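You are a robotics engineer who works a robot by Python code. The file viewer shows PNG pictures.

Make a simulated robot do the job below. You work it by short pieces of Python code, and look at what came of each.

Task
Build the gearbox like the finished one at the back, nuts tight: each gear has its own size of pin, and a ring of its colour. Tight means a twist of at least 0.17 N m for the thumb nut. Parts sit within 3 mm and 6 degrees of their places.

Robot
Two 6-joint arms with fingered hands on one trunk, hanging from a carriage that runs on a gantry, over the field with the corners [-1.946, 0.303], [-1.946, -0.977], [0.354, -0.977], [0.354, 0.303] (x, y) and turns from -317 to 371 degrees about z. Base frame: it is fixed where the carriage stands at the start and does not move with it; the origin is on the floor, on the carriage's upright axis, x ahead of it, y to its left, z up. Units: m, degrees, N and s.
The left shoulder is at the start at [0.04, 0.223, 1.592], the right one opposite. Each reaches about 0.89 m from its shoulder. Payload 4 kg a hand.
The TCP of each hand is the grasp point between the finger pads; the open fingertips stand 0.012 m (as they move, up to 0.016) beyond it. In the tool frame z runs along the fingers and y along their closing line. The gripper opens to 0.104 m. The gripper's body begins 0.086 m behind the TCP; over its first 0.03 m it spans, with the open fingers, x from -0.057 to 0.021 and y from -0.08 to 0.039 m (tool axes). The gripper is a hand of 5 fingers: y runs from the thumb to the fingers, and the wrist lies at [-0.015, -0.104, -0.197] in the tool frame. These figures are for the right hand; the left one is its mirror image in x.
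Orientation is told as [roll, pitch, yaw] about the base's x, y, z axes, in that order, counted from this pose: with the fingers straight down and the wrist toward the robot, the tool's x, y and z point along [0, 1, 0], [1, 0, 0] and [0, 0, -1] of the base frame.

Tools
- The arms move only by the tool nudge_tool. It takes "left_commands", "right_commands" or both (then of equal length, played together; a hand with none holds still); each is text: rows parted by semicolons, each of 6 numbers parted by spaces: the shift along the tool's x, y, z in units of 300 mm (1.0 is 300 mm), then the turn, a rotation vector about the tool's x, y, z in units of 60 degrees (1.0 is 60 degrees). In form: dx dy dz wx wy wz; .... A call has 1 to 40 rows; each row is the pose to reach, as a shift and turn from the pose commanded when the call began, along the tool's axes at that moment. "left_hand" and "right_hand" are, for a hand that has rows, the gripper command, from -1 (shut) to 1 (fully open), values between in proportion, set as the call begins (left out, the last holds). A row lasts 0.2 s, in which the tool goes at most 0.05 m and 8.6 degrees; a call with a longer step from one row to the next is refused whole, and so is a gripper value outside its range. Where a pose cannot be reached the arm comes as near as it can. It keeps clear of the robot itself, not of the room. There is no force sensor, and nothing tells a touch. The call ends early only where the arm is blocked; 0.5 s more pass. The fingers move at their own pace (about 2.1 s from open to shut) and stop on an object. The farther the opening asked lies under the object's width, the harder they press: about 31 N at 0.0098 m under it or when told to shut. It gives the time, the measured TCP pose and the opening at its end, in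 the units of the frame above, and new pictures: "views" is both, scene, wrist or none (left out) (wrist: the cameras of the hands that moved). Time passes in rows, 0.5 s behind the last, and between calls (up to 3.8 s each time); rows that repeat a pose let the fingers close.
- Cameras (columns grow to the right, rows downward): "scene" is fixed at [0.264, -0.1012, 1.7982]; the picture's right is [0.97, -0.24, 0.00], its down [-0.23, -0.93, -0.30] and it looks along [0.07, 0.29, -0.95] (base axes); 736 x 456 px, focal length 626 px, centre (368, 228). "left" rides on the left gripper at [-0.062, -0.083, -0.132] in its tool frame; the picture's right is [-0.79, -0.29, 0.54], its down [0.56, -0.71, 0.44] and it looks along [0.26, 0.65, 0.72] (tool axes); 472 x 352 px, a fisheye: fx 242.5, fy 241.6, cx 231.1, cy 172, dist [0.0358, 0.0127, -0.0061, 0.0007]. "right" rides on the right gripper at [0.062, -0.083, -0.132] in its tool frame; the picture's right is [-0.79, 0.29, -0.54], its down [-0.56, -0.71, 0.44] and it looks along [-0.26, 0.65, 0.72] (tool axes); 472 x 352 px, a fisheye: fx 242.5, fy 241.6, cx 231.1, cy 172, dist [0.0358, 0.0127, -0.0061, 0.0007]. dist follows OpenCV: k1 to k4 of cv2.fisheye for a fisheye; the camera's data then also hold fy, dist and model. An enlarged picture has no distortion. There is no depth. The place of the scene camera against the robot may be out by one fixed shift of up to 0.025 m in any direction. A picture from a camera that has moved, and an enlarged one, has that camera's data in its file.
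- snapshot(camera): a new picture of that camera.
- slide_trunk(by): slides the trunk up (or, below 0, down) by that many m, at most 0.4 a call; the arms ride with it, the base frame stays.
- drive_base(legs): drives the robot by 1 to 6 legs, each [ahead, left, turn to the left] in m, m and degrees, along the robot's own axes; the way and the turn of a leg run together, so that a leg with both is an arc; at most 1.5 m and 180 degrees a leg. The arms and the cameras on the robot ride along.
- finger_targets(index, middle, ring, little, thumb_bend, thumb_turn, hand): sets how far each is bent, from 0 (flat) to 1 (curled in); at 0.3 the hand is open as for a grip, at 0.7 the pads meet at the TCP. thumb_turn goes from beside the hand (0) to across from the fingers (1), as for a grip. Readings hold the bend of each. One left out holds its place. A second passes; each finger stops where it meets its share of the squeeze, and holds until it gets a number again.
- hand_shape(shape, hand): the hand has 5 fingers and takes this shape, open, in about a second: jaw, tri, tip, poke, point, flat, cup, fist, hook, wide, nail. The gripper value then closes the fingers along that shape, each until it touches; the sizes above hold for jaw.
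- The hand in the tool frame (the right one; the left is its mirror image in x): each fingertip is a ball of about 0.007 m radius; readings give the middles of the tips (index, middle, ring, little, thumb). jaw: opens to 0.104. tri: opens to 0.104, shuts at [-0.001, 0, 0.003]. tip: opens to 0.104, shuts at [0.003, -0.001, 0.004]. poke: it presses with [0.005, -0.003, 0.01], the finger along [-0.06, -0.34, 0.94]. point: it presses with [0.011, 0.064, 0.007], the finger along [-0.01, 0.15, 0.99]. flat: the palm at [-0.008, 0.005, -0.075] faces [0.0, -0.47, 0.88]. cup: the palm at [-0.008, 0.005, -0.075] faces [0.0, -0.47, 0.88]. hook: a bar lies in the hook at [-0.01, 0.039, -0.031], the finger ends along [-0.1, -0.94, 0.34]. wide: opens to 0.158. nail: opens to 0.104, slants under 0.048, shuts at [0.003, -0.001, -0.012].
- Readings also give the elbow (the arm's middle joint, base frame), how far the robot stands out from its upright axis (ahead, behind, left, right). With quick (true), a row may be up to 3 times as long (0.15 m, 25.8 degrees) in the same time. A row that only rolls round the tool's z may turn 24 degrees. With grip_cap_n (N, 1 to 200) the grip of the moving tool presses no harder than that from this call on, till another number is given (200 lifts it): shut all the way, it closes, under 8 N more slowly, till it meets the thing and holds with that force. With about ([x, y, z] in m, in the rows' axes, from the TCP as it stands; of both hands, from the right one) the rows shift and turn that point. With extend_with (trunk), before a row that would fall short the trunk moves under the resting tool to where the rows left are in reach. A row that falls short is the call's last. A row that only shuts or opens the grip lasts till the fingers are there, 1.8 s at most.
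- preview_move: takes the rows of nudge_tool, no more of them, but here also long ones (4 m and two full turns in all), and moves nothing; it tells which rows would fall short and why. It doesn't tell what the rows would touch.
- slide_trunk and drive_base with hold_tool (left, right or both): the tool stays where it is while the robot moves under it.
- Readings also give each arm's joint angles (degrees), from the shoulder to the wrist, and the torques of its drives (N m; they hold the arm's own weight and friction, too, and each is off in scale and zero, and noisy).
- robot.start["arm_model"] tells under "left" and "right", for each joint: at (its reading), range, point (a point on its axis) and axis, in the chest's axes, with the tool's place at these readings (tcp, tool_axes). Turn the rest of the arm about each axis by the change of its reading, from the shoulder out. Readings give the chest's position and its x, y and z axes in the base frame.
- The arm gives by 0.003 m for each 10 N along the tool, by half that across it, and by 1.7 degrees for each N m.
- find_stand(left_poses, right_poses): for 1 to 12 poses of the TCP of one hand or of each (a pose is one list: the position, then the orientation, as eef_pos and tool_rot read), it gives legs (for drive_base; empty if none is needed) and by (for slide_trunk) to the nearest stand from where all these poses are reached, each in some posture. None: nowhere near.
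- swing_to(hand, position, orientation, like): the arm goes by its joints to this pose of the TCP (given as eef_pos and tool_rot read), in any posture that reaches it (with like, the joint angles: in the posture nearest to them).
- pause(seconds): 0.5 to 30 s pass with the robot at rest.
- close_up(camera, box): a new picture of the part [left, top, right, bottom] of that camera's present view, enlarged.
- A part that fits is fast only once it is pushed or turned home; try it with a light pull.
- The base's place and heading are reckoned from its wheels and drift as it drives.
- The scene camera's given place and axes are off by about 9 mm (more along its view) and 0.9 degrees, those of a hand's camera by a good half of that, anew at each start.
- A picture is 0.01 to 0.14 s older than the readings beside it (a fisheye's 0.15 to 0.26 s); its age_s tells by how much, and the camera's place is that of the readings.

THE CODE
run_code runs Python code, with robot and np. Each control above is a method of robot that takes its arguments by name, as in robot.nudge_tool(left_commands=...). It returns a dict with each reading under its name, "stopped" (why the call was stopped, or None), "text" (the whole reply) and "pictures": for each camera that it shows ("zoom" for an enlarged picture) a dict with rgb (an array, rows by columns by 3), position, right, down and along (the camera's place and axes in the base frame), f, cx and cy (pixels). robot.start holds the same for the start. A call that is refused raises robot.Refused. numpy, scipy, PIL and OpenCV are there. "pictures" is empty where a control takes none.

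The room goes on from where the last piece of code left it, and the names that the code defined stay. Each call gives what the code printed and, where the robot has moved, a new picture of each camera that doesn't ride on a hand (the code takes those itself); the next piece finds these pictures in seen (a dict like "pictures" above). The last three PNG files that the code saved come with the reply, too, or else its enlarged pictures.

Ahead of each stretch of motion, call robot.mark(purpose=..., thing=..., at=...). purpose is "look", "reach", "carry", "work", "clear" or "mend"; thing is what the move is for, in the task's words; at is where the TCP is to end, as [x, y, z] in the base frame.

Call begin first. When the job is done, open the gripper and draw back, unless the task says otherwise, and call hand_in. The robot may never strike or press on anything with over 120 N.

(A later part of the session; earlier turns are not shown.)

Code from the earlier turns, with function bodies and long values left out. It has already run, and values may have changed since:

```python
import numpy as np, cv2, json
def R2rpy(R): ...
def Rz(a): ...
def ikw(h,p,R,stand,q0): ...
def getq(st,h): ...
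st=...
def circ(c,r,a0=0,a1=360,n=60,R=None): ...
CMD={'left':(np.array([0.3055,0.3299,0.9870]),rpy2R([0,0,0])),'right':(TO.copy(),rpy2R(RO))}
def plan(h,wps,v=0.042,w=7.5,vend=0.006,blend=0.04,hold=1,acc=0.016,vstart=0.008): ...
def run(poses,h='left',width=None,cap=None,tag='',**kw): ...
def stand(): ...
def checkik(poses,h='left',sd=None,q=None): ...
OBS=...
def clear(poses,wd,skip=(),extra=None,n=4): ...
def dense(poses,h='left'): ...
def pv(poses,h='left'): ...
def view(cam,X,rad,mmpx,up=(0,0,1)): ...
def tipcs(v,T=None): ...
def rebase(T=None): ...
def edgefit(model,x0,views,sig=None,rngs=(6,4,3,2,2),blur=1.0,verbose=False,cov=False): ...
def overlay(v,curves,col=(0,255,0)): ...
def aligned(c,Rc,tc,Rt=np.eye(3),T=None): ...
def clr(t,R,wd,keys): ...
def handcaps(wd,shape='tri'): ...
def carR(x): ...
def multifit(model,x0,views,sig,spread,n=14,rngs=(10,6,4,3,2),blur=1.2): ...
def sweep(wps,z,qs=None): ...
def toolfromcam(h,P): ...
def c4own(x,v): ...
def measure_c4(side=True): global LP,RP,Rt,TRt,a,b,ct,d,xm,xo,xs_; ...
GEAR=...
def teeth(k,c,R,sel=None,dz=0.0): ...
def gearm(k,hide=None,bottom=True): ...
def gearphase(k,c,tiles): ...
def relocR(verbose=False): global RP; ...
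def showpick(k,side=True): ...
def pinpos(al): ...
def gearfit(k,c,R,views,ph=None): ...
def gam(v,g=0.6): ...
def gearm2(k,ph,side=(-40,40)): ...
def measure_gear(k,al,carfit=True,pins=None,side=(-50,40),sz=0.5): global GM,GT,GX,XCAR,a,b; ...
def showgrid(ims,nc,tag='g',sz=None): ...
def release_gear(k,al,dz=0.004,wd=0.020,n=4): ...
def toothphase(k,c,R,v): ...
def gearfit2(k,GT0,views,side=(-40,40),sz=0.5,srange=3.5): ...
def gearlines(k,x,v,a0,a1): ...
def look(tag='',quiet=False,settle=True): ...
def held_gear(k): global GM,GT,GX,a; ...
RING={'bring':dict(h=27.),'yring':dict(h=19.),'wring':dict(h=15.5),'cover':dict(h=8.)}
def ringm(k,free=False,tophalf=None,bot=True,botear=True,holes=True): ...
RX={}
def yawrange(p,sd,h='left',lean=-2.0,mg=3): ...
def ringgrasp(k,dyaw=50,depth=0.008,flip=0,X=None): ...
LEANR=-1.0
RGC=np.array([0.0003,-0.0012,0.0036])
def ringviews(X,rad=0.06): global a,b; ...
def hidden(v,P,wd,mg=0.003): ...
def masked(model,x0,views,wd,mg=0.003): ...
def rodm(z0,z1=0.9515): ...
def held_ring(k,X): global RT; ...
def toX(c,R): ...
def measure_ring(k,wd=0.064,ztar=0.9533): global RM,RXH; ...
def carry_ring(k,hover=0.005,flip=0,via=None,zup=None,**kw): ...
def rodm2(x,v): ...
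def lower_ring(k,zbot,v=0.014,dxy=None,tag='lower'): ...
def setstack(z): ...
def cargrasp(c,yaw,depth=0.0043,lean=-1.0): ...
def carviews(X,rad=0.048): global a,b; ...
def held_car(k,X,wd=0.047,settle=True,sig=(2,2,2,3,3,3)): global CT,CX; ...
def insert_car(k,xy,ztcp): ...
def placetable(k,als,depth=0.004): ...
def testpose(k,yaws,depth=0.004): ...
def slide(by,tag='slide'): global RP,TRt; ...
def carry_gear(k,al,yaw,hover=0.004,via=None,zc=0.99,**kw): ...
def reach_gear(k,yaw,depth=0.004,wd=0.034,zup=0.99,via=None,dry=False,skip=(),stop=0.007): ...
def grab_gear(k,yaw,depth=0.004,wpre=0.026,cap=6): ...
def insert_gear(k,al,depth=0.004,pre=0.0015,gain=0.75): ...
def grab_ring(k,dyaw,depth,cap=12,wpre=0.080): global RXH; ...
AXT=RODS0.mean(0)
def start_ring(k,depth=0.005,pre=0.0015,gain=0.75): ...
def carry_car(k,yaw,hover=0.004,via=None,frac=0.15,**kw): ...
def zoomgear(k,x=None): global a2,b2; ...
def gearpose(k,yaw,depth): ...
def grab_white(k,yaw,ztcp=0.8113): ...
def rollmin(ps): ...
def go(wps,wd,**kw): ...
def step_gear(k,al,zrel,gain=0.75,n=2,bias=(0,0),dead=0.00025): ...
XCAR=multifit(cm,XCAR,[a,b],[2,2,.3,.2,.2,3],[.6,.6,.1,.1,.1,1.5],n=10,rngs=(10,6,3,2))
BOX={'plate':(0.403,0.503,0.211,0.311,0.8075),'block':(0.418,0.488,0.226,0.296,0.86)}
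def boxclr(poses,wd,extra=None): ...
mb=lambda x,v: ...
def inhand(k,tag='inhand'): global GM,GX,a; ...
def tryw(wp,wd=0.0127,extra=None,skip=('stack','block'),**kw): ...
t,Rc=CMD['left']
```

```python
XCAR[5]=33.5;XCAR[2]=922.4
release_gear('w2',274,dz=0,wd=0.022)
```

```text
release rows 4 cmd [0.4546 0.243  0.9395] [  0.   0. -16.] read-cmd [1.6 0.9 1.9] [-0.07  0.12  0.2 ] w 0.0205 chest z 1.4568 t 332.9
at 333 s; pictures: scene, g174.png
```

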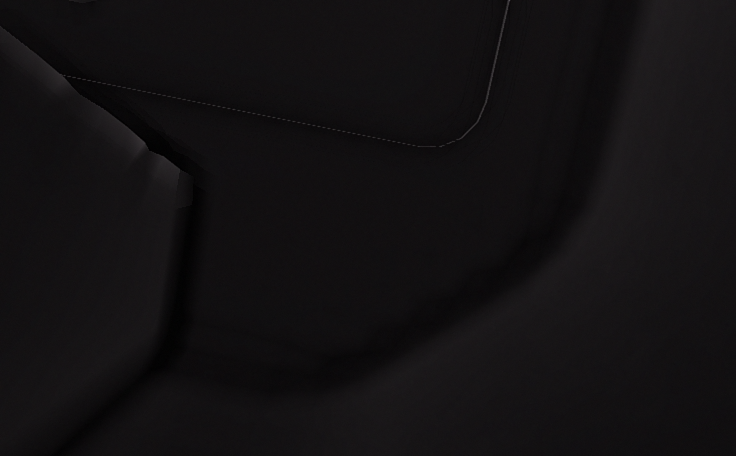

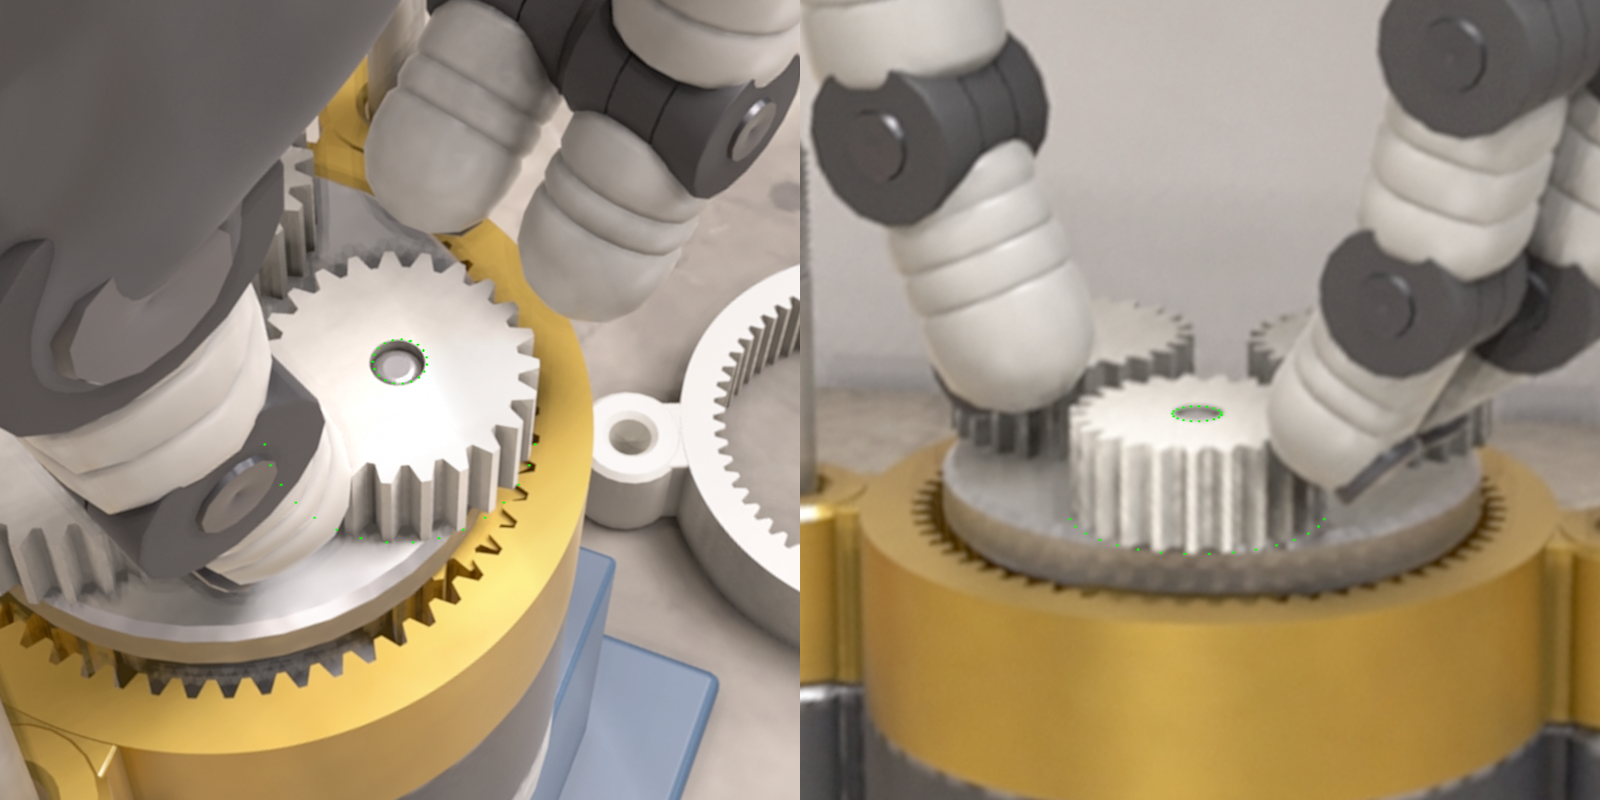

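```python
print(LEANR,RGC,BOX)
k='wring'
for dy in [-130,-120,-110,-100,-90,-80,-70,-60,-50,-40,35,40,45,50,55,60,70,80,90,100,110,120,130]:
    g_,Rg=ringgrasp(k,dyaw=dy,depth=0.006)
    P,r,nm=handcaps(0.082);W=g_+P@Rg.T;best={}
    for kk,(x,y,ro,z) in OBS.items():
        if kk=='wring':continue
        dr=np.hypot(W[:,0]-x,W[:,1]-y)-ro;dz=W[:,2]-z;d=np.where((dr>0)&(dz>0),np.hypot(dr,dz),np.maximum(dr,dz))-r;best[kk]=(round(d.min()*1e3,1),nm[d.argmin()])
    o=sorted(best.items(),key=lambda kv:kv[1][0])[:2]
    Xf=np.r_[AXT*1e3,933.0,0,0,0.13];gf,Rf=ringgrasp(k,dyaw=dy,depth=0.006,X=Xf)
    q,e=ikw('left',g_,Rg,stand(),getq(st,'left'));q2,e2=ikw('left',gf,Rf,stand(),getq(st,'left'))
    print(dy,'yaw %.0f'%R2rpy(Rg)[2],g_.round(4),[(a_,float(b_[0]),b_[1]) for a_,b_ in o],{a_:(float(b_[0]),b_[1]) for a_,b_ in boxclr([(g_,Rg)],0.082).items()},'ik %.4f'%e,q.round(0)[1:3],'| final rods %.1f'%(clr(gf,Rf,0.078,['rodL','rodR'])*1e3),'ik %.4f'%e2,q2.round(0)[1:3])
```

```text
-1.0 [ 0.0003 -0.0012  0.0036] {'plate': (0.403, 0.503, 0.211, 0.311, 0.8075), 'block': (0.418, 0.488, 0.226, 0.296, 0.86)}
-130 yaw 164 [0.5492 0.1979 0.8141] [('stack', 23.7, 'middle'), ('earR', 26.0, 'index')] {'plate': (-2.1, 'index'), 'block': (12.2, 'middle')} ik 0.0716 [-2.  2.] | final rods 14.7 ik 0.0240 [19. 68.]
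-120 yaw 174 [0.5491 0.1977 0.8141] [('stack', 27.4, 'index'), ('earR', 33.0, 'index')] {'plate': (-3.6, 'index'), 'block': (13.1, 'index')} ik 0.0948 [-1.  2.] | final rods 21.5 ik 0.0012 [22. 71.]
-110 yaw -176 [0.549  0.1975 0.8141] [('stack', 32.2, 'index'), ('earR', 39.6, 'index')] {'plate': (0.5, 'index'), 'block': (18.4, 'index')} ik 0.0840 [0. 2.] | final rods 18.2 ik 0.0000 [24. 75.]
-100 yaw -166 [0.549  0.1973 0.8141] [('stack', 38.6, 'index'), ('earR', 44.3, 'index')] {'plate': (8.6, 'index'), 'block': (25.5, 'index')} ik 0.0796 [2. 2.] | final rods 15.2 ik 0.0001 [27. 79.]
-90 yaw -156 [0.549  0.1971 0.8141] [('stack', 45.7, 'index'), ('earR', 48.1, 'index')] {'plate': (17.1, 'index'), 'block': (31.9, 'index')} ik 0.0781 [3. 2.] | final rods 13.3 ik 0.0000 [29. 83.]
-80 yaw -146 [0.5491 0.1969 0.8141] [('stack', 50.9, 'index'), ('earR', 51.2, 'palm1')] {'plate': (25.2, 'index'), 'block': (37.8, 'index')} ik 0.0637 [ 5. 34.] | final rods 12.6 ik 0.0001 [31. 87.]
-70 yaw -136 [0.5491 0.1967 0.8141] [('earR', 50.3, 'palm2'), ('stack', 54.7, 'index')] {'plate': (33.0, 'index'), 'block': (43.8, 'index')} ik 0.0701 [ 6. 32.] | final rods 11.5 ik 0.0000 [33. 91.]
-60 yaw -126 [0.5493 0.1965 0.8141] [('earR', 46.6, 'palm2'), ('rodR', 50.7, 'cam')] {'plate': (40.4, 'index'), 'block': (49.7, 'index')} ik 0.0657 [ 7. 30.] | final rods 10.3 ik 0.0001 [34. 95.]
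-50 yaw -116 [0.5494 0.1964 0.8141] [('rodR', 36.2, 'cam'), ('earR', 43.0, 'cam')] {'plate': (47.5, 'index'), 'block': (55.4, 'index')} ik 0.0588 [ 9. 28.] | final rods 9.7 ik 0.0000 [34. 98.]
-40 yaw -106 [0.5496 0.1963 0.8141] [('rodR', 22.6, 'cam'), ('gw31', 27.4, 'cam')] {'plate': (53.3, 'thumb'), 'block': (59.5, 'thumb')} ik 0.0503 [10. 25.] | final rods 9.8 ik 0.0000 [ 33. 102.]
35 yaw -31 [0.551  0.1964 0.8141] [('rodR', -19.1, 'wrist'), ('gw31', 2.3, 'wrist')] {'plate': (-0.2, 'thumb'), 'block': (13.7, 'thumb')} ik 0.0000 [11. 63.] | final rods 3.8 ik 0.0000 [  8. 103.]
40 yaw -26 [0.5511 0.1965 0.8141] [('rodR', -15.9, 'wrist'), ('gw31', 2.8, 'wrist')] {'plate': (-1.8, 'thumb'), 'block': (12.9, 'thumb')} ik 0.0000 [10. 65.] | final rods 7.3 ik 0.0000 [  6. 102.]
45 yaw -21 [0.5511 0.1966 0.8141] [('rodR', -11.4, 'wrist'), ('gw274', 1.7, 'wrist')] {'plate': (-3.0, 'thumb'), 'block': (13.3, 'thumb')} ik 0.0000 [ 9. 66.] | final rods 10.9 ik 0.0000 [  5. 101.]
50 yaw -16 [0.5512 0.1967 0.8141] [('rodR', -7.2, 'palm3'), ('gw274', 1.4, 'wrist')] {'plate': (-3.5, 'thumb'), 'block': (14.6, 'thumb')} ik 0.0000 [ 8. 67.] | final rods 14.4 ik 0.0000 [ 3. 99.]
55 yaw -11 [0.5512 0.1967 0.8141] [('rodR', -4.7, 'palm3'), ('gw274', 1.7, 'wrist')] {'plate': (-1.3, 'thumb'), 'block': (16.8, 'thumb')} ik 0.0000 [ 6. 67.] | final rods 17.8 ik 0.0000 [ 2. 98.]
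60 yaw -6 [0.5513 0.1968 0.8141] [('rodR', -0.9, 'palm3'), ('gw274', 2.7, 'wrist')] {'plate': (2.4, 'thumb'), 'block': (19.7, 'thumb')} ik 0.0000 [ 5. 67.] | final rods 21.1 ik 0.0000 [ 1. 97.]
70 yaw 4 [0.5513 0.197  0.8141] [('gw274', 7.6, 'wrist'), ('rodR', 8.9, 'palm3')] {'plate': (10.5, 'thumb'), 'block': (26.7, 'thumb')} ik 0.0000 [ 3. 66.] | final rods 18.4 ik 0.0000 [-0. 94.]
80 yaw 14 [0.5513 0.1972 0.8141] [('gw274', 11.1, 'palm3'), ('earR', 12.5, 'palm2')] {'plate': (18.6, 'thumb'), 'block': (34.5, 'thumb')} ik 0.0000 [ 1. 64.] | final rods 15.5 ik 0.0001 [-1. 90.]
90 yaw 24 [0.5513 0.1974 0.8141] [('earR', 14.2, 'palm2'), ('gw274', 17.2, 'palm3')] {'plate': (26.7, 'thumb'), 'block': (32.6, 'little')} ik 0.0000 [-1. 61.] | final rods 13.6 ik 0.0000 [-2. 87.]
100 yaw 34 [0.5513 0.1976 0.8141] [('earR', 18.4, 'palm2'), ('stack', 18.8, 'palm2')] {'plate': (34.4, 'thumb'), 'block': (27.6, 'little')} ik 0.0001 [-2. 58.] | final rods 12.8 ik 0.0000 [-2. 83.]
110 yaw 44 [0.5512 0.1978 0.8141] [('earR', 18.6, 'palm1'), ('stack', 20.8, 'palm2')] {'plate': (41.8, 'thumb'), 'block': (23.3, 'little')} ik 0.0000 [-3. 55.] | final rods 11.8 ik 0.0000 [-2. 79.]
120 yaw 54 [0.5511 0.198  0.8141] [('earR', 16.1, 'little'), ('rodR', 21.9, 'little')] {'plate': (45.7, 'ring'), 'block': (20.0, 'little')} ik 0.0000 [-4. 51.] | final rods 10.5 ik 0.0000 [-1. 76.]
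130 yaw 64 [0.5509 0.1981 0.8141] [('earR', 13.5, 'little'), ('rodR', 19.3, 'little')] {'plate': (44.1, 'ring'), 'block': (18.0, 'little')} ik 0.0001 [-5. 46.] | final rods 9.7 ik 0.0000 [-0. 72.]
at 333 s; pictures: none, as the robot has not moved
```

```python
k='wring';g_,Rg=ringgrasp(k,dyaw=88,depth=0.0065)
rebase();p0,R0=CMD['left']
wp=[(p0+[0,-0.002,0.036],R0),((0.535,0.205,0.975),[0,0,8]),(g_+[0,0,0.09],Rg),(g_+[0,0,0.022],Rg)]
ps=plan('left',wp,blend=[0.018,0.04,0.03],hold=0);print(len(ps),rollmin(ps));checkik(ps)
n1=next(i for i,(t_,R_) in enumerate(ps) if t_[0]>0.485);print(n1,[t_.round(3) for t_,_ in ps])
clear(dense(ps[:n1+1]),0.022,skip=('wring',));clear(dense(ps[n1:]),0.088,skip=('wring',));print(boxclr(dense(ps[n1:]),0.088))
# final pose check
Xf=np.r_[AXT*1e3,933.0,0,0,0.13];gf,Rf=ringgrasp(k,dyaw=88,depth=0.0065,X=Xf)
print(pv([(g_,Rg),(np.r_[g_[:2],0.98],Rg),(gf+[0,0,0.05],Rf),(gf,Rf)]))
```

```text
11 [24.9 24.4 18.1 11.7  6.6  2.3 -0.2 -0.7 -0.6 -0.5 -0.5]
ik: err 0.0000 margin 22.3 maxstep 9.0 min|j6| 41 end [  7.  -0.  68. -20. -41.  31.]
3 [array([0.455, 0.243, 0.955]), array([0.463, 0.238, 0.975]), array([0.483, 0.229, 0.976]), array([0.506, 0.218, 0.975]), array([0.525, 0.21 , 0.969]), array([0.541, 0.202, 0.946]), array([0.548, 0.199, 0.913]), array([0.551, 0.197, 0.884]), array([0.551, 0.197, 0.861]), array([0.551, 0.197, 0.845]), array([0.551, 0.197, 0.836])]
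clear: gw274 3.2(index), gw152 3.9(thumb), gw31 6.3(middle), rodR 6.3(middle)
clear: rodL 2.4(thumb), gw152 13.0(thumb), carrier 19.1(thumb), rodR 19.1(palm2)
{'plate': (np.float64(34.2), 'thumb'), 'block': (np.float64(41.0), 'thumb')}
every row is in reach
at 333 s; pictures: scene
```

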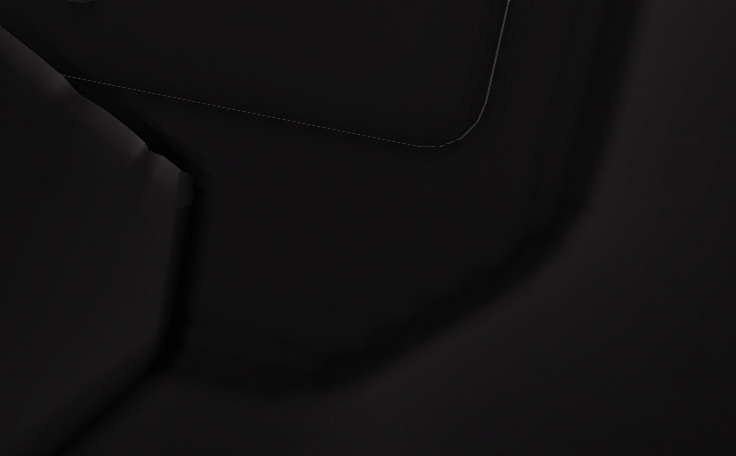

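```python
robot.mark(purpose='clear',thing='white gear',at=[0.462,0.238,0.978])
run(plan('left',[(p0+[0,-0.001,0.022],R0),((0.462,0.238,0.978),R0)],blend=0.012,hold=0,vend=0.012),tag='up')
robot.mark(purpose='reach',thing='white ring',at=list(g_))
go([((0.538,0.204,0.975),[0,0,8]),(g_+[0,0,0.085],Rg),(g_+[0,0,0.022],Rg)],0.088,skip=('wring',),width=0.088,cap=10,tag='reach wring',blend=[0.04,0.03],hold=0)
look('wring');X=RX[k];a=view('left',X[:3]/1e3-[0,0,0.005],(0.065,0.055),0.144);m=masked(ringm(k),X,[a],0.088)
X2=edgefit(m,X,[a],sig=[2,2,.15,.3,.3,2],rngs=(10,6,4,3,2),verbose=True)
showgrid([gam(overlay(a,m(X2,a)+tipcs(a)),0.8)],1)
```

```text
up rows 3 cmd [0.462 0.238 0.978] [ -0.1   0.2 -15.8] read-cmd [ 0.7  0.3 -0.3] [ 0.12  0.01 -0.38] w 0.0205 chest z 1.4568 t 333.9
ik: err 0.0001 margin 22.3 maxstep 8.9 min|j6| 41 end [  7.  -0.  68. -20. -41.  31.]
clear: rodL 16.6(thumb), rodR 19.1(palm2), earR 22.9(palm2), stack 27.3(palm2)
reach wring rows 10 cmd [0.5513 0.1974 0.8356] [-0.  -1.  21.7] read-cmd [ 1.4 -0.4  1.3] [-0.    0.   -0.41] w 0.0892 chest z 1.4568 t 336.3
loc left 12 tiles 333 pts med 0.082 d [-0.33 -0.06 -0.93] [ 0.016 -0.03  -0.047] sd [0.02 0.02 0.02]
  tool(vis)-cmd [ 0.07  0.04 -0.51] [ 0.01 -0.07 -0.41] vis-read [-0.9  0.3 -1.5]
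fit [550.26 197.31 816.     0.32  -0.29 -66.24] sd [0.03 0.03 0.08 0.07 0.09 0.05] rms 0.66 used [0.99]
at 337 s; pictures: scene, g175.png
```

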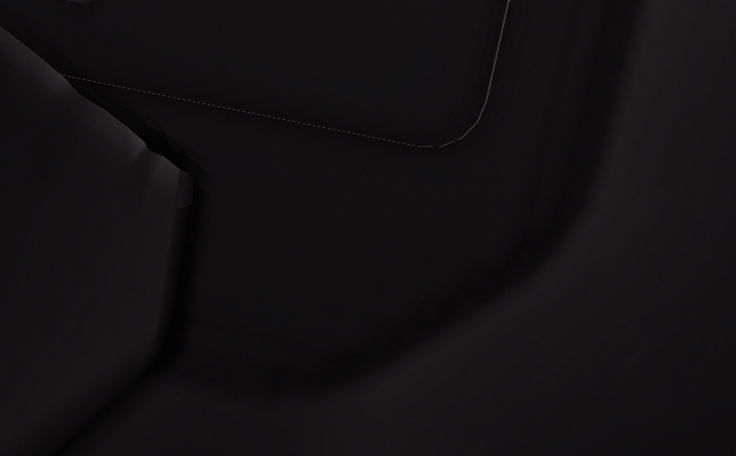

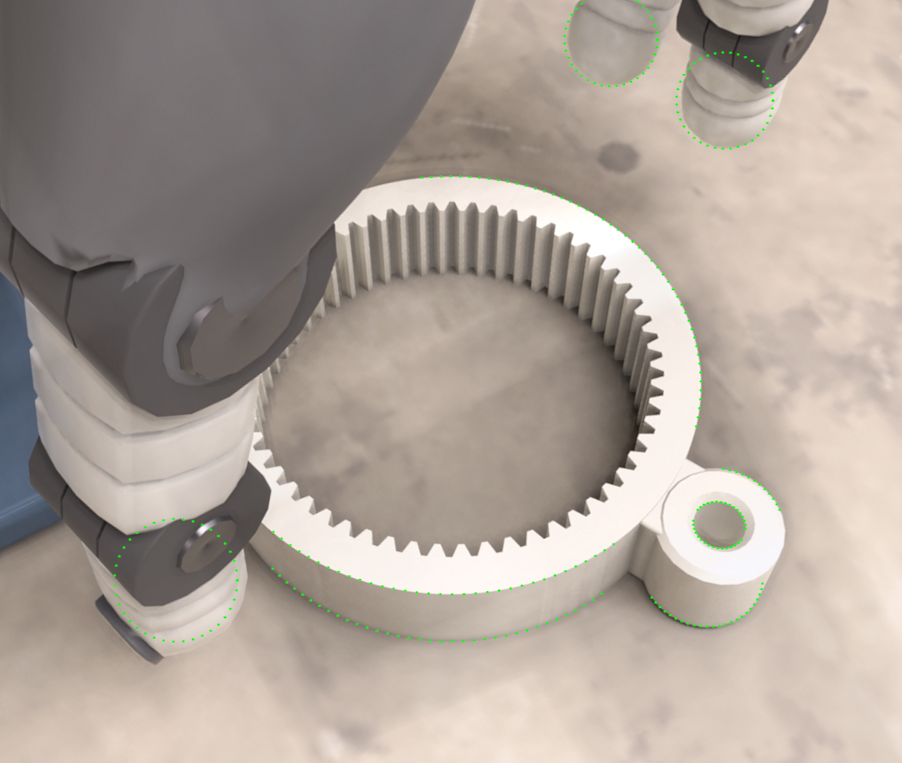

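```python
RX[k][:2]=X2[:2];RX[k][5]=X2[5]
grab_ring(k,88,0.006)
```

```text
down rows 2 cmd [0.5514 0.1974 0.8141] [-0.  -1.  21.8] read-cmd [0.1 0.3 1.1] [0.09 0.04 0.05] w 0.0819 chest z 1.4568 t 337.7
close rows 3 cmd [0.5514 0.1974 0.8141] [-0.  -1.  21.8] read-cmd [-0.   0.2  1.1] [0.09 0.04 0.05] w 0.0627 chest z 1.4568 t 339.2
  tips [-0.0089, 0.0378, 0.0041] [0.0108, 0.0386, 0.0042] [0.0003, -0.039, 0.0034]
loc left 12 tiles 346 pts med 0.084 d [-0.63 -0.01 -0.13] [ 0.033 -0.01  -0.012] sd [0.02 0.02 0.02]
  tool(vis)-cmd [-0.89  0.24  0.54] [ 0.02 -0.02  0.04] vis-read [-0.9  0.1 -0.6]
fit [551.06 197.63 816.03   0.5   -0.16 -66.34] sd [0.05 0.03 0.09 0.07 0.1  0.05] rms 0.65 used [0.99]
ring top in tool [-0.2  0.5 -1.4]
at 339 s; pictures: scene, g176.png
```

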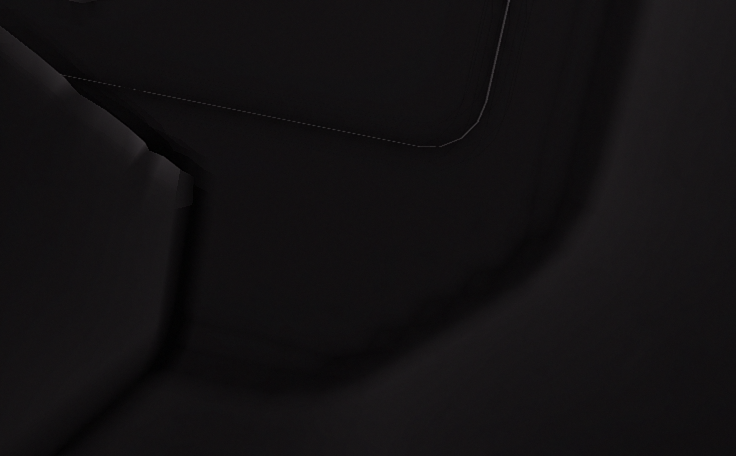

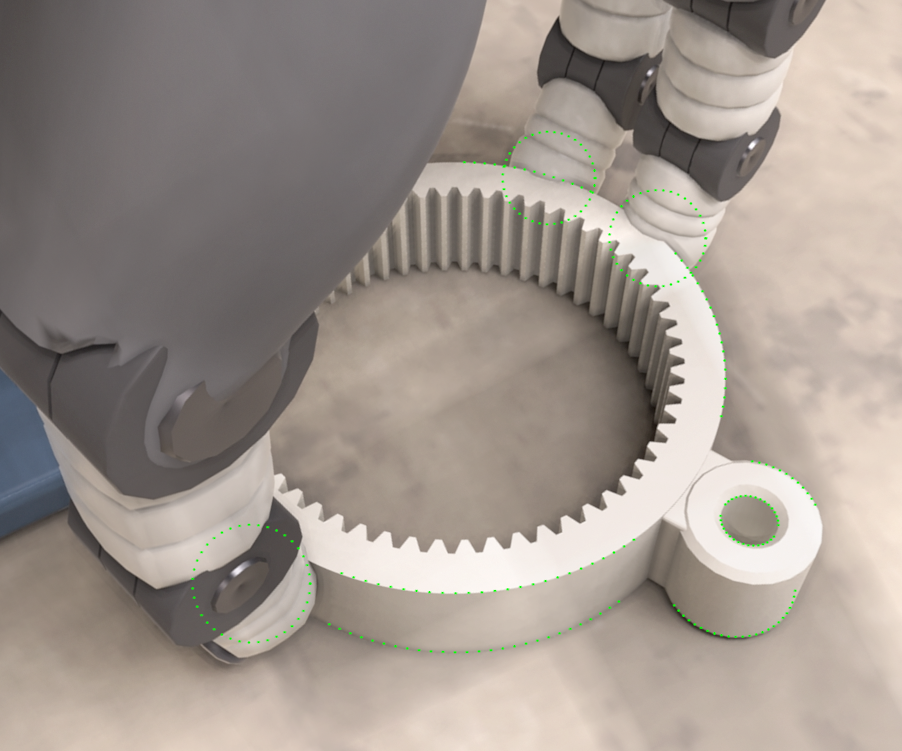

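```python
carry_ring(k,hover=0.006);print(st['left_gripper_width'],st['stopped'])
measure_ring(k)
```

```text
ik: err 0.0000 margin 18.2 maxstep 7.2 min|j6| 40 end [  4.  -2.  95. -40. -95.  82.]
clear: rodL 6.7(held), rodR 6.7(held), earR 14.3(palm2), gw274 17.2(palm3)
carry wring rows 14 cmd [0.4526 0.2604 0.9739] [-0.4 -0.7 88.3] read-cmd [ 1.8 -1.9  0.8] [ 0.2  -0.21  0.02] w 0.0626 chest z 1.4568 t 342.4
0.0626 None
loc left 11 tiles 731 pts med 0.076 d [-1.01 -0.73 -0.26] [-0.018 -0.059 -0.033] sd [0.02 0.02 0.02]
  tool(vis)-cmd [-0.18 -1.14  0.3 ] [ 0.19 -0.14 -0.11] vis-read [-1.9  0.3 -0.4]
  side cam moved [ 0. -0.  0.]
multifit score 11.67 [452.77 258.93 975.97   0.05  -0.07  -0.12]
ring top in tool [-0.4 -0.3 -1.8]
  hole bottom - rod L [-0.33 -1.69  6.61]
  hole bottom - rod R [-0.33 -2.05  6.72]
at 343 s; pictures: scene, g177.png
```

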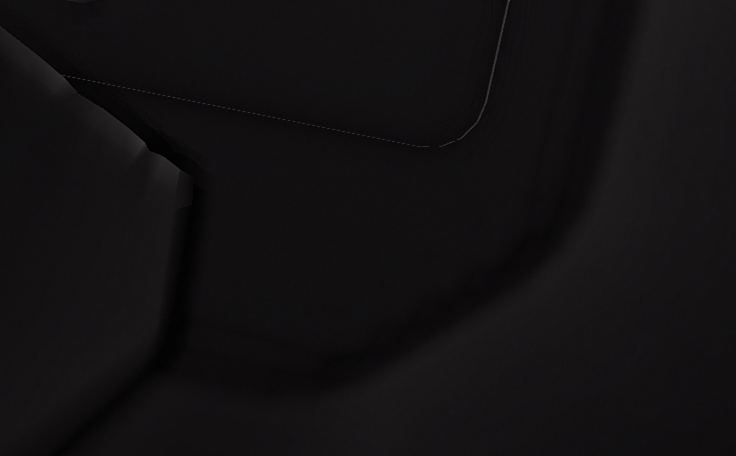

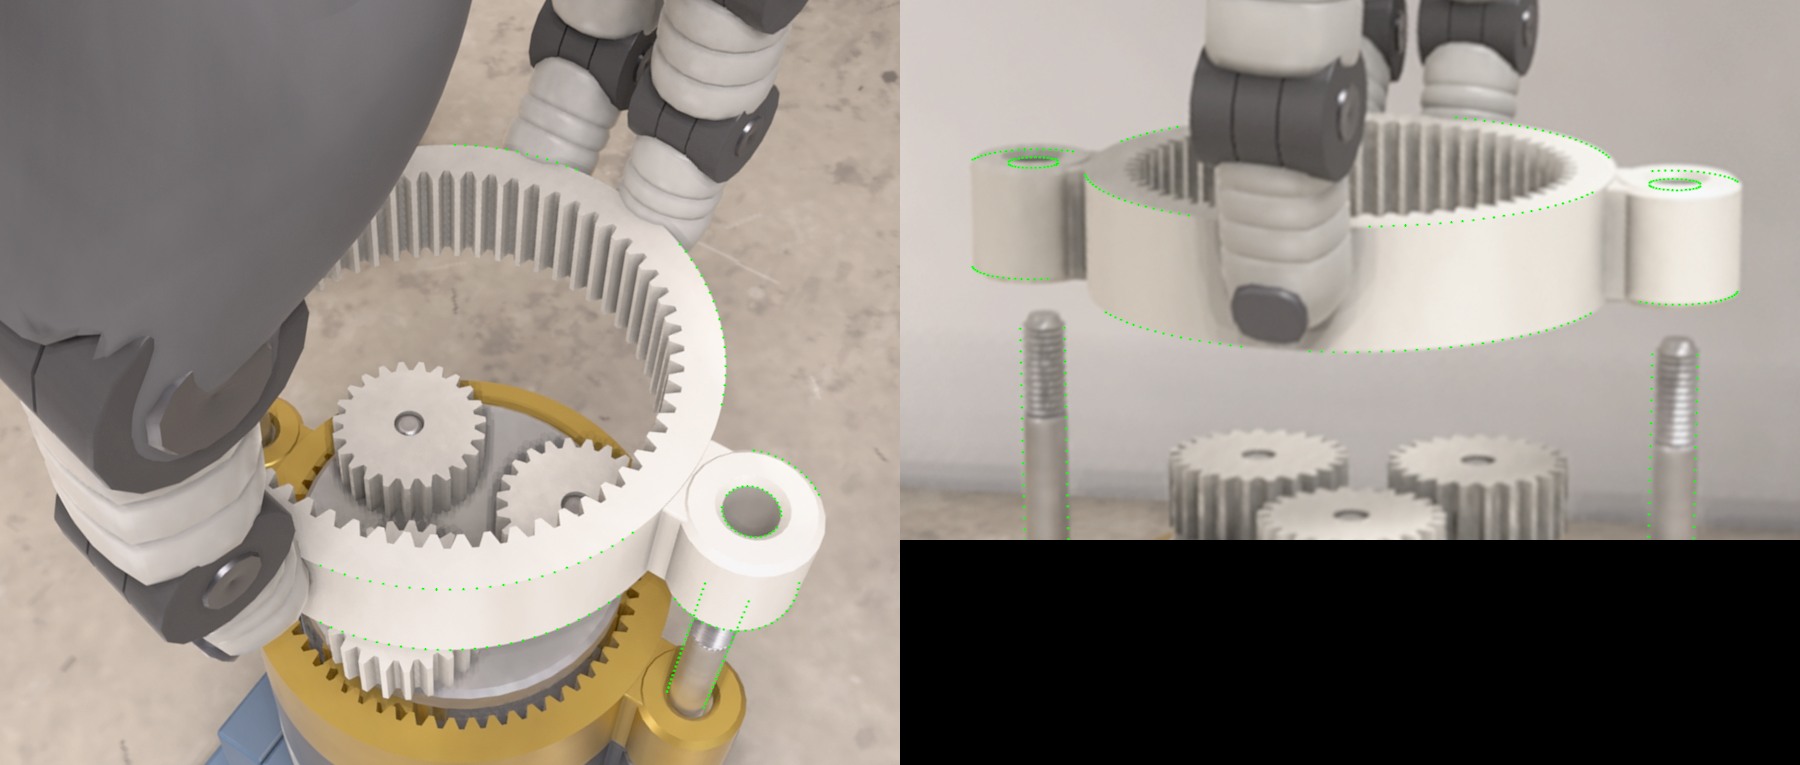

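```python
start_ring(k,depth=0.0045);measure_ring(k)
```

```text
start wring rows 4 cmd [0.4527 0.2607 0.963 ] [-0.5 -0.8 88.4] read-cmd [1.3 0.9 0.6] [-0.53  0.17  0.19] w 0.0626 chest z 1.4568 t 344.0
loc left 12 tiles 720 pts med 0.077 d [-0.47  0.38 -0.44] [-0.088 -0.029  0.031] sd [0.02 0.02 0.02]
  tool(vis)-cmd [ 0.2   0.38 -0.18] [-0.43  0.04  0.24] vis-read [-1.2 -0.5 -0.9]
  side cam moved [0. 0. 0.]
multifit score 12.00 [453.41 260.88 964.48  -0.36  -0.23   0.64]
ring top in tool [-0.5 -0.2 -1.7]
  hole bottom - rod L [ 0.35 -0.42 -4.98]
  hole bottom - rod R [ 0.35  0.36 -4.65]
at 345 s; pictures: scene, g178.png
```

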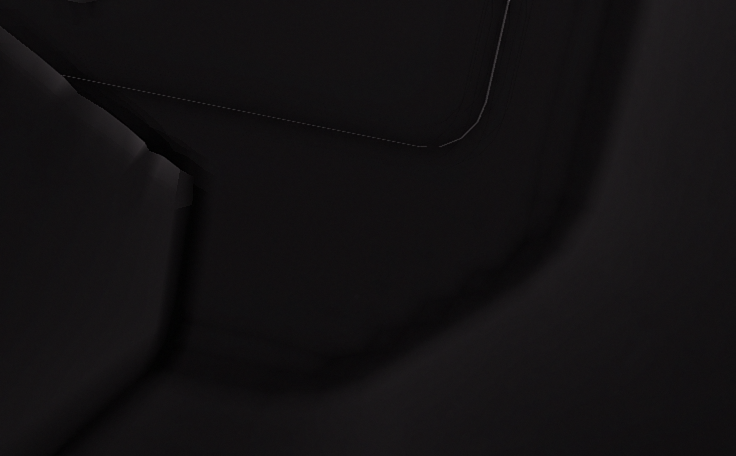

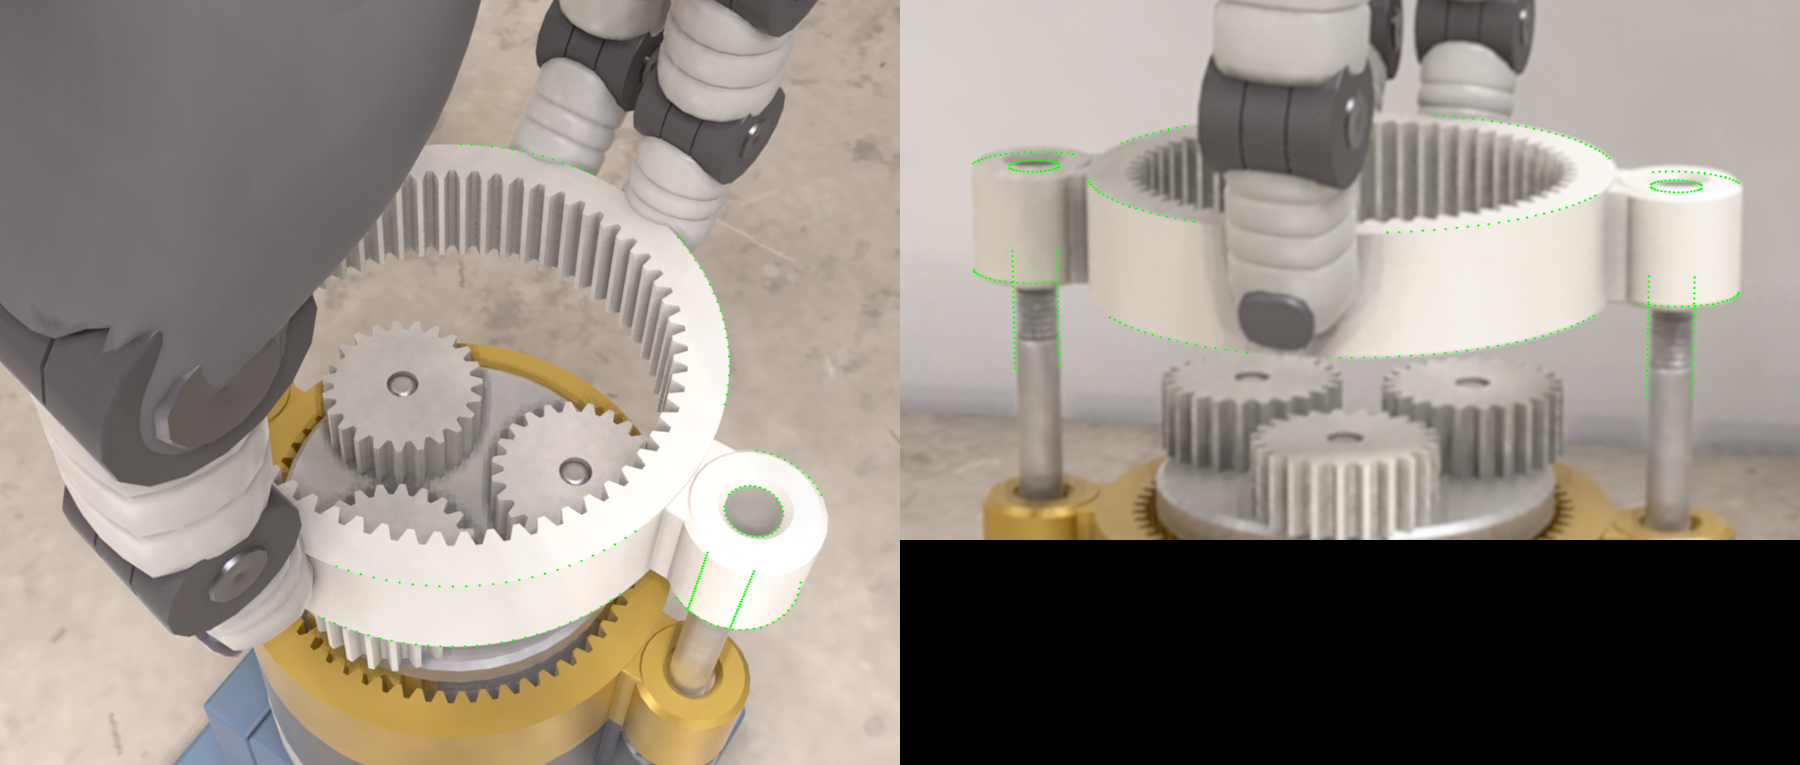

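```python
def pinsm(x,v):
    cs=[]
    for al in (0,120,240):
        an=np.radians(x[3]+al);c=np.r_[x[0]/1e3+0.0175*np.cos(an),x[1]/1e3+0.0175*np.sin(an),x[2]/1e3]
        if v is a and al==240: continue
        cs.append(circ(c,0.00238,n=24))
    return cs
a=view('left',np.r_[AXT,0.9326],0.036,0.08);b=view('right',np.r_[AXT,0.9326],(0.036,0.02),0.08)
xg=multifit(pinsm,np.array([453.9,261.0,932.6,33.5]),[a,b],[1,1,.2,2],[.3,.3,.1,.7],n=6,rngs=(6,4,3,2))
print(xg,xg[:2]-AXT*1e3)
showgrid([gam(overlay(v,pinsm(xg,v)),0.8) for v in(a,b)],2)
```

```text
multifit score 15.11 [454.03 261.42 932.54  34.35]
[454.0252 261.4242 932.5394  34.3459] [0.9052 0.6142]
at 345 s; pictures: g179.png
```

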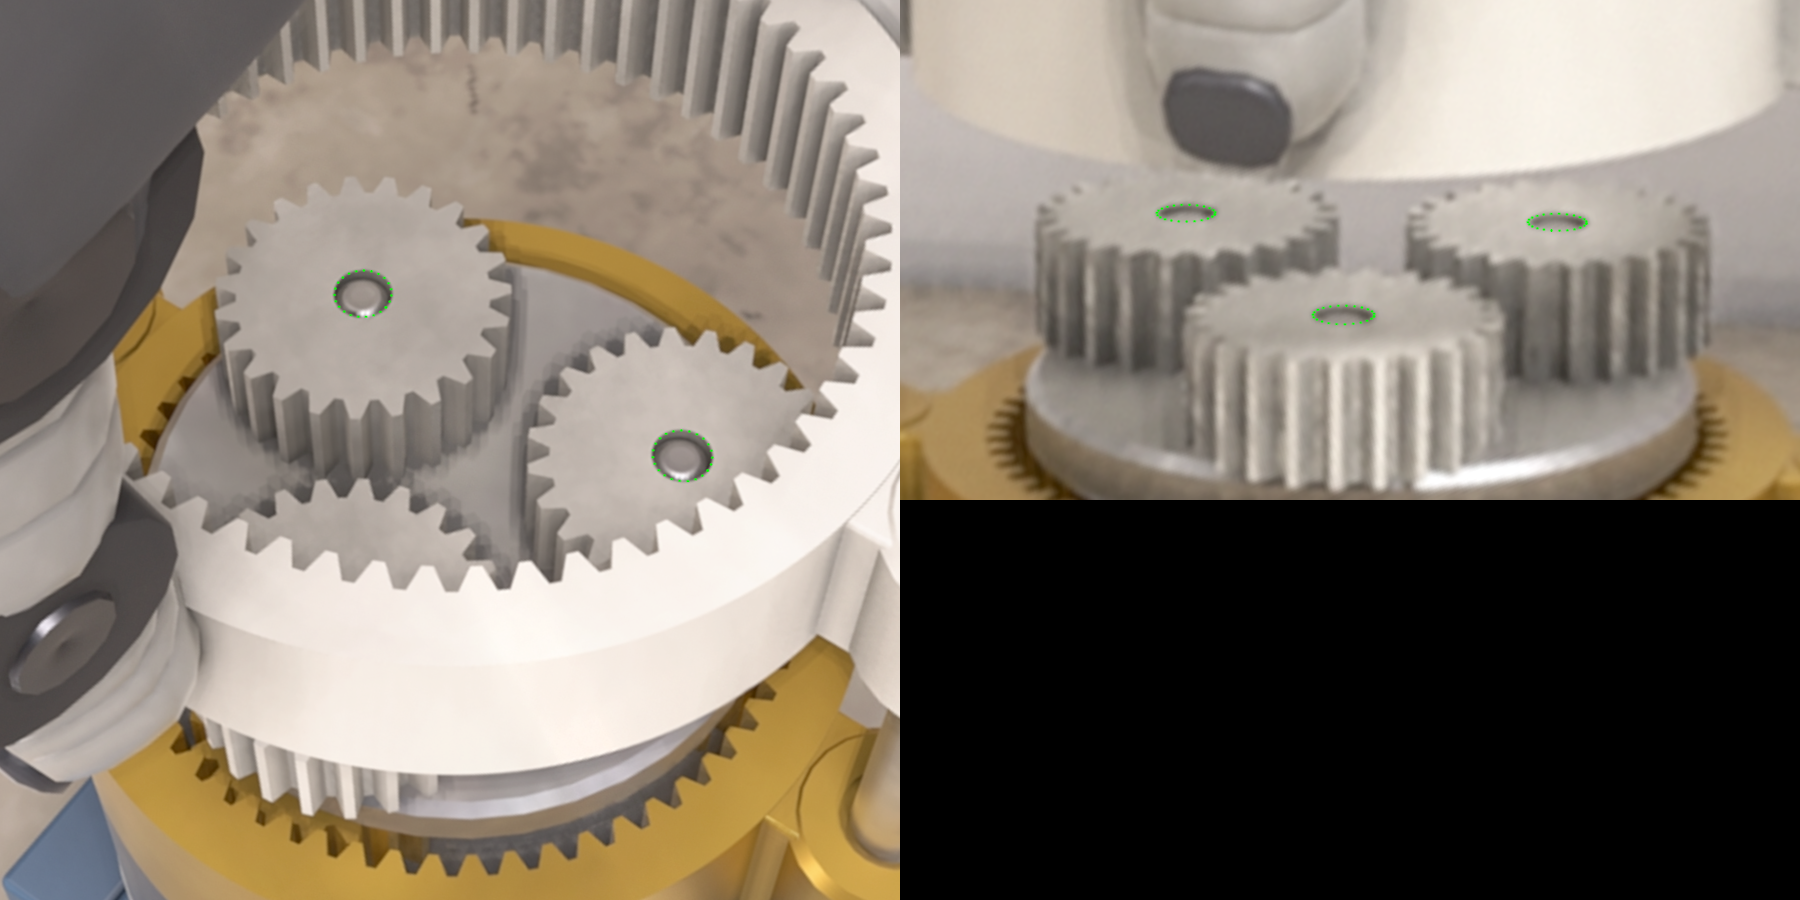

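```python
def lower_ring(k,zbot,v=0.014,dxy=(0,0),tag='lower'):
    rebase();h=RING[k]['h']/1e3;R=carR(RXH);bot=RXH[:3]/1e3-R[:,2]*h;Rt=Rz(0.13+(0 if R[0,0]>0 else 180))
    t1,R1=aligned(bot,R,np.r_[np.array(AXT)+dxy,zbot],Rt)
    run(plan('left',[(t1,R1)],v=v,vstart=0.005,vend=0.003,acc=0.004,hold=0),tag=tag+' '+k)
lower_ring(k,0.9286,v=0.008,dxy=(0.0003,0.0002));measure_ring(k,ztar=0.9169)
```

```text
lower wring rows 4 cmd [0.4529 0.2612 0.9429] [-0.2 -0.8 88.1] read-cmd [ 1.4 -0.3  2.1] [ 0.14  0.19 -0.04] w 0.0631 chest z 1.4568 t 345.8
loc left 12 tiles 690 pts med 0.083 d [-1.08 -0.02 -0.13] [ 0.019 -0.011  0.01 ] sd [0.02 0.02 0.02]
  tool(vis)-cmd [-0.59  0.13  1.04] [ 0.24  0.13 -0.03] vis-read [-2.   0.5 -0.9]
  side cam moved [ 0. -0.  0.]
multifit score 12.43 [452.9  261.11 945.64   0.24  -0.24   0.1 ]
ring top in tool [-0.6 -0.2 -1.7]
  hole bottom - rod L [-0.16  0.39 12.56]
  hole bottom - rod R [-0.16  0.36 12.92]
at 346 s; pictures: scene, g180.png
```

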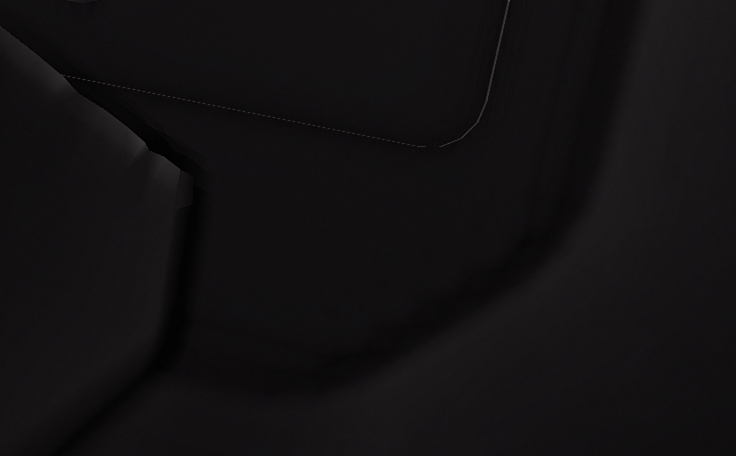

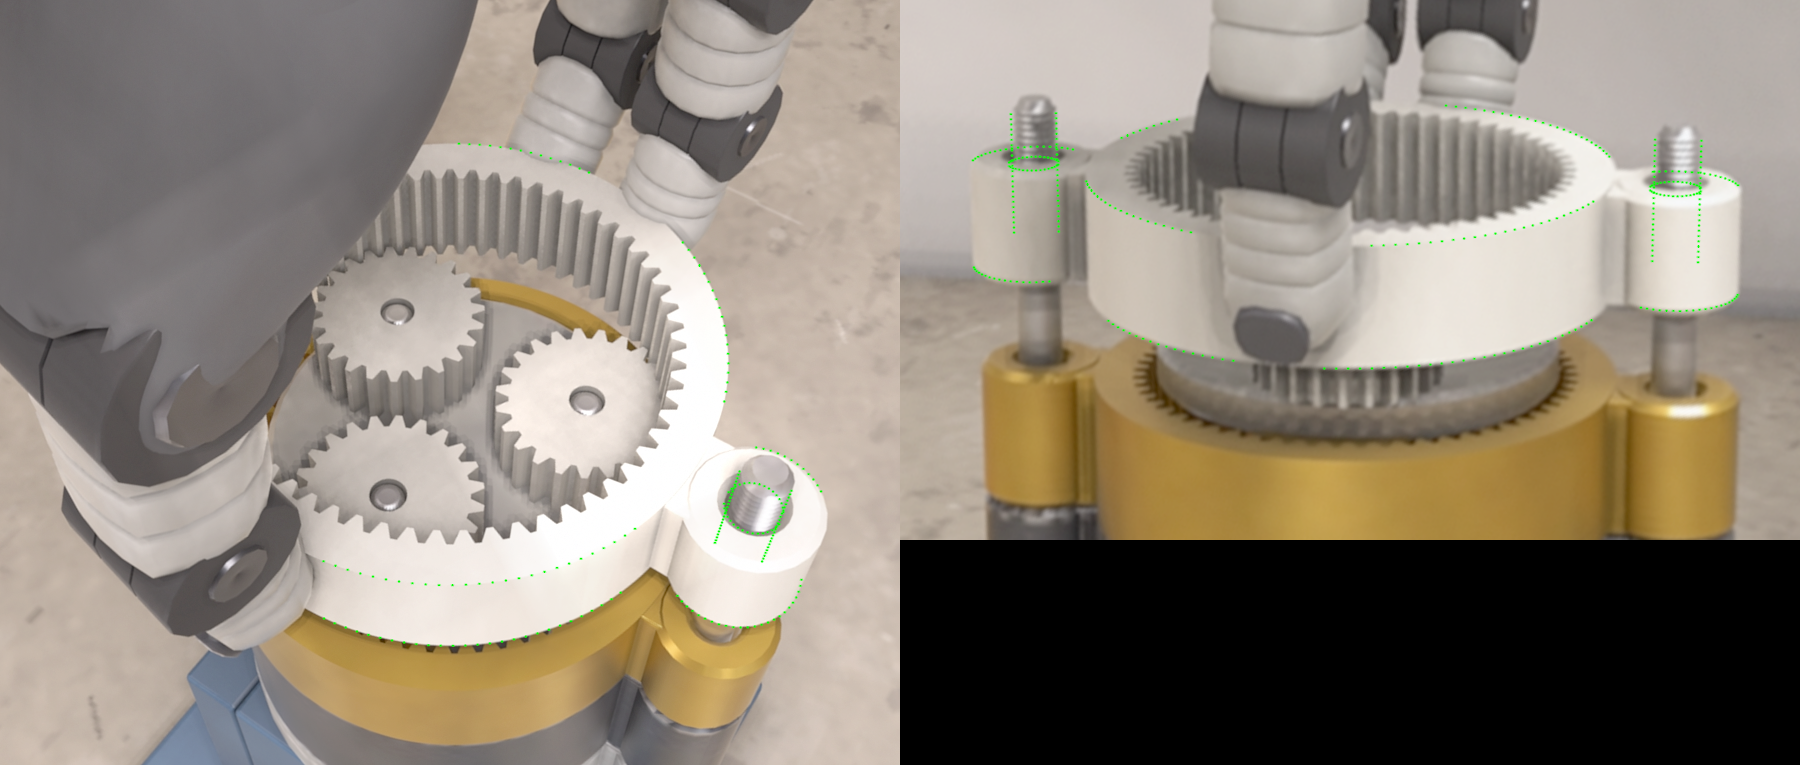

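```python
lower_ring(k,0.9162,v=0.006,dxy=(0.0003,0.0002));measure_ring(k,ztar=0.9169)
```

```text
lower wring rows 3 cmd [0.4528 0.2612 0.9305] [ 0.2 -0.8 88.1] read-cmd [ 2.6 -0.1  2. ] [ 0.14 -0.28 -0.04] w 0.0608 chest z 1.4569 t 347.3
loc left 12 tiles 672 pts med 0.081 d [-0.27 -0.22 -0.41] [ 0.029 -0.05   0.052] sd [0.02 0.02 0.02]
  tool(vis)-cmd [ 0.51 -0.17  0.22] [ 0.25 -0.22  0.02] vis-read [-2.2 -0.  -1.3]
  side cam moved [ 0.1 -0.  -0.1]
multifit score 11.89 [453.42 261.34 933.11  -0.03   0.13  -0.18]
ring top in tool [-0.1  0.3 -2.3]
  hole bottom - rod L [0.27 0.75 0.31]
  hole bottom - rod R [0.27 0.3  0.12]
at 348 s; pictures: scene, g181.png
```

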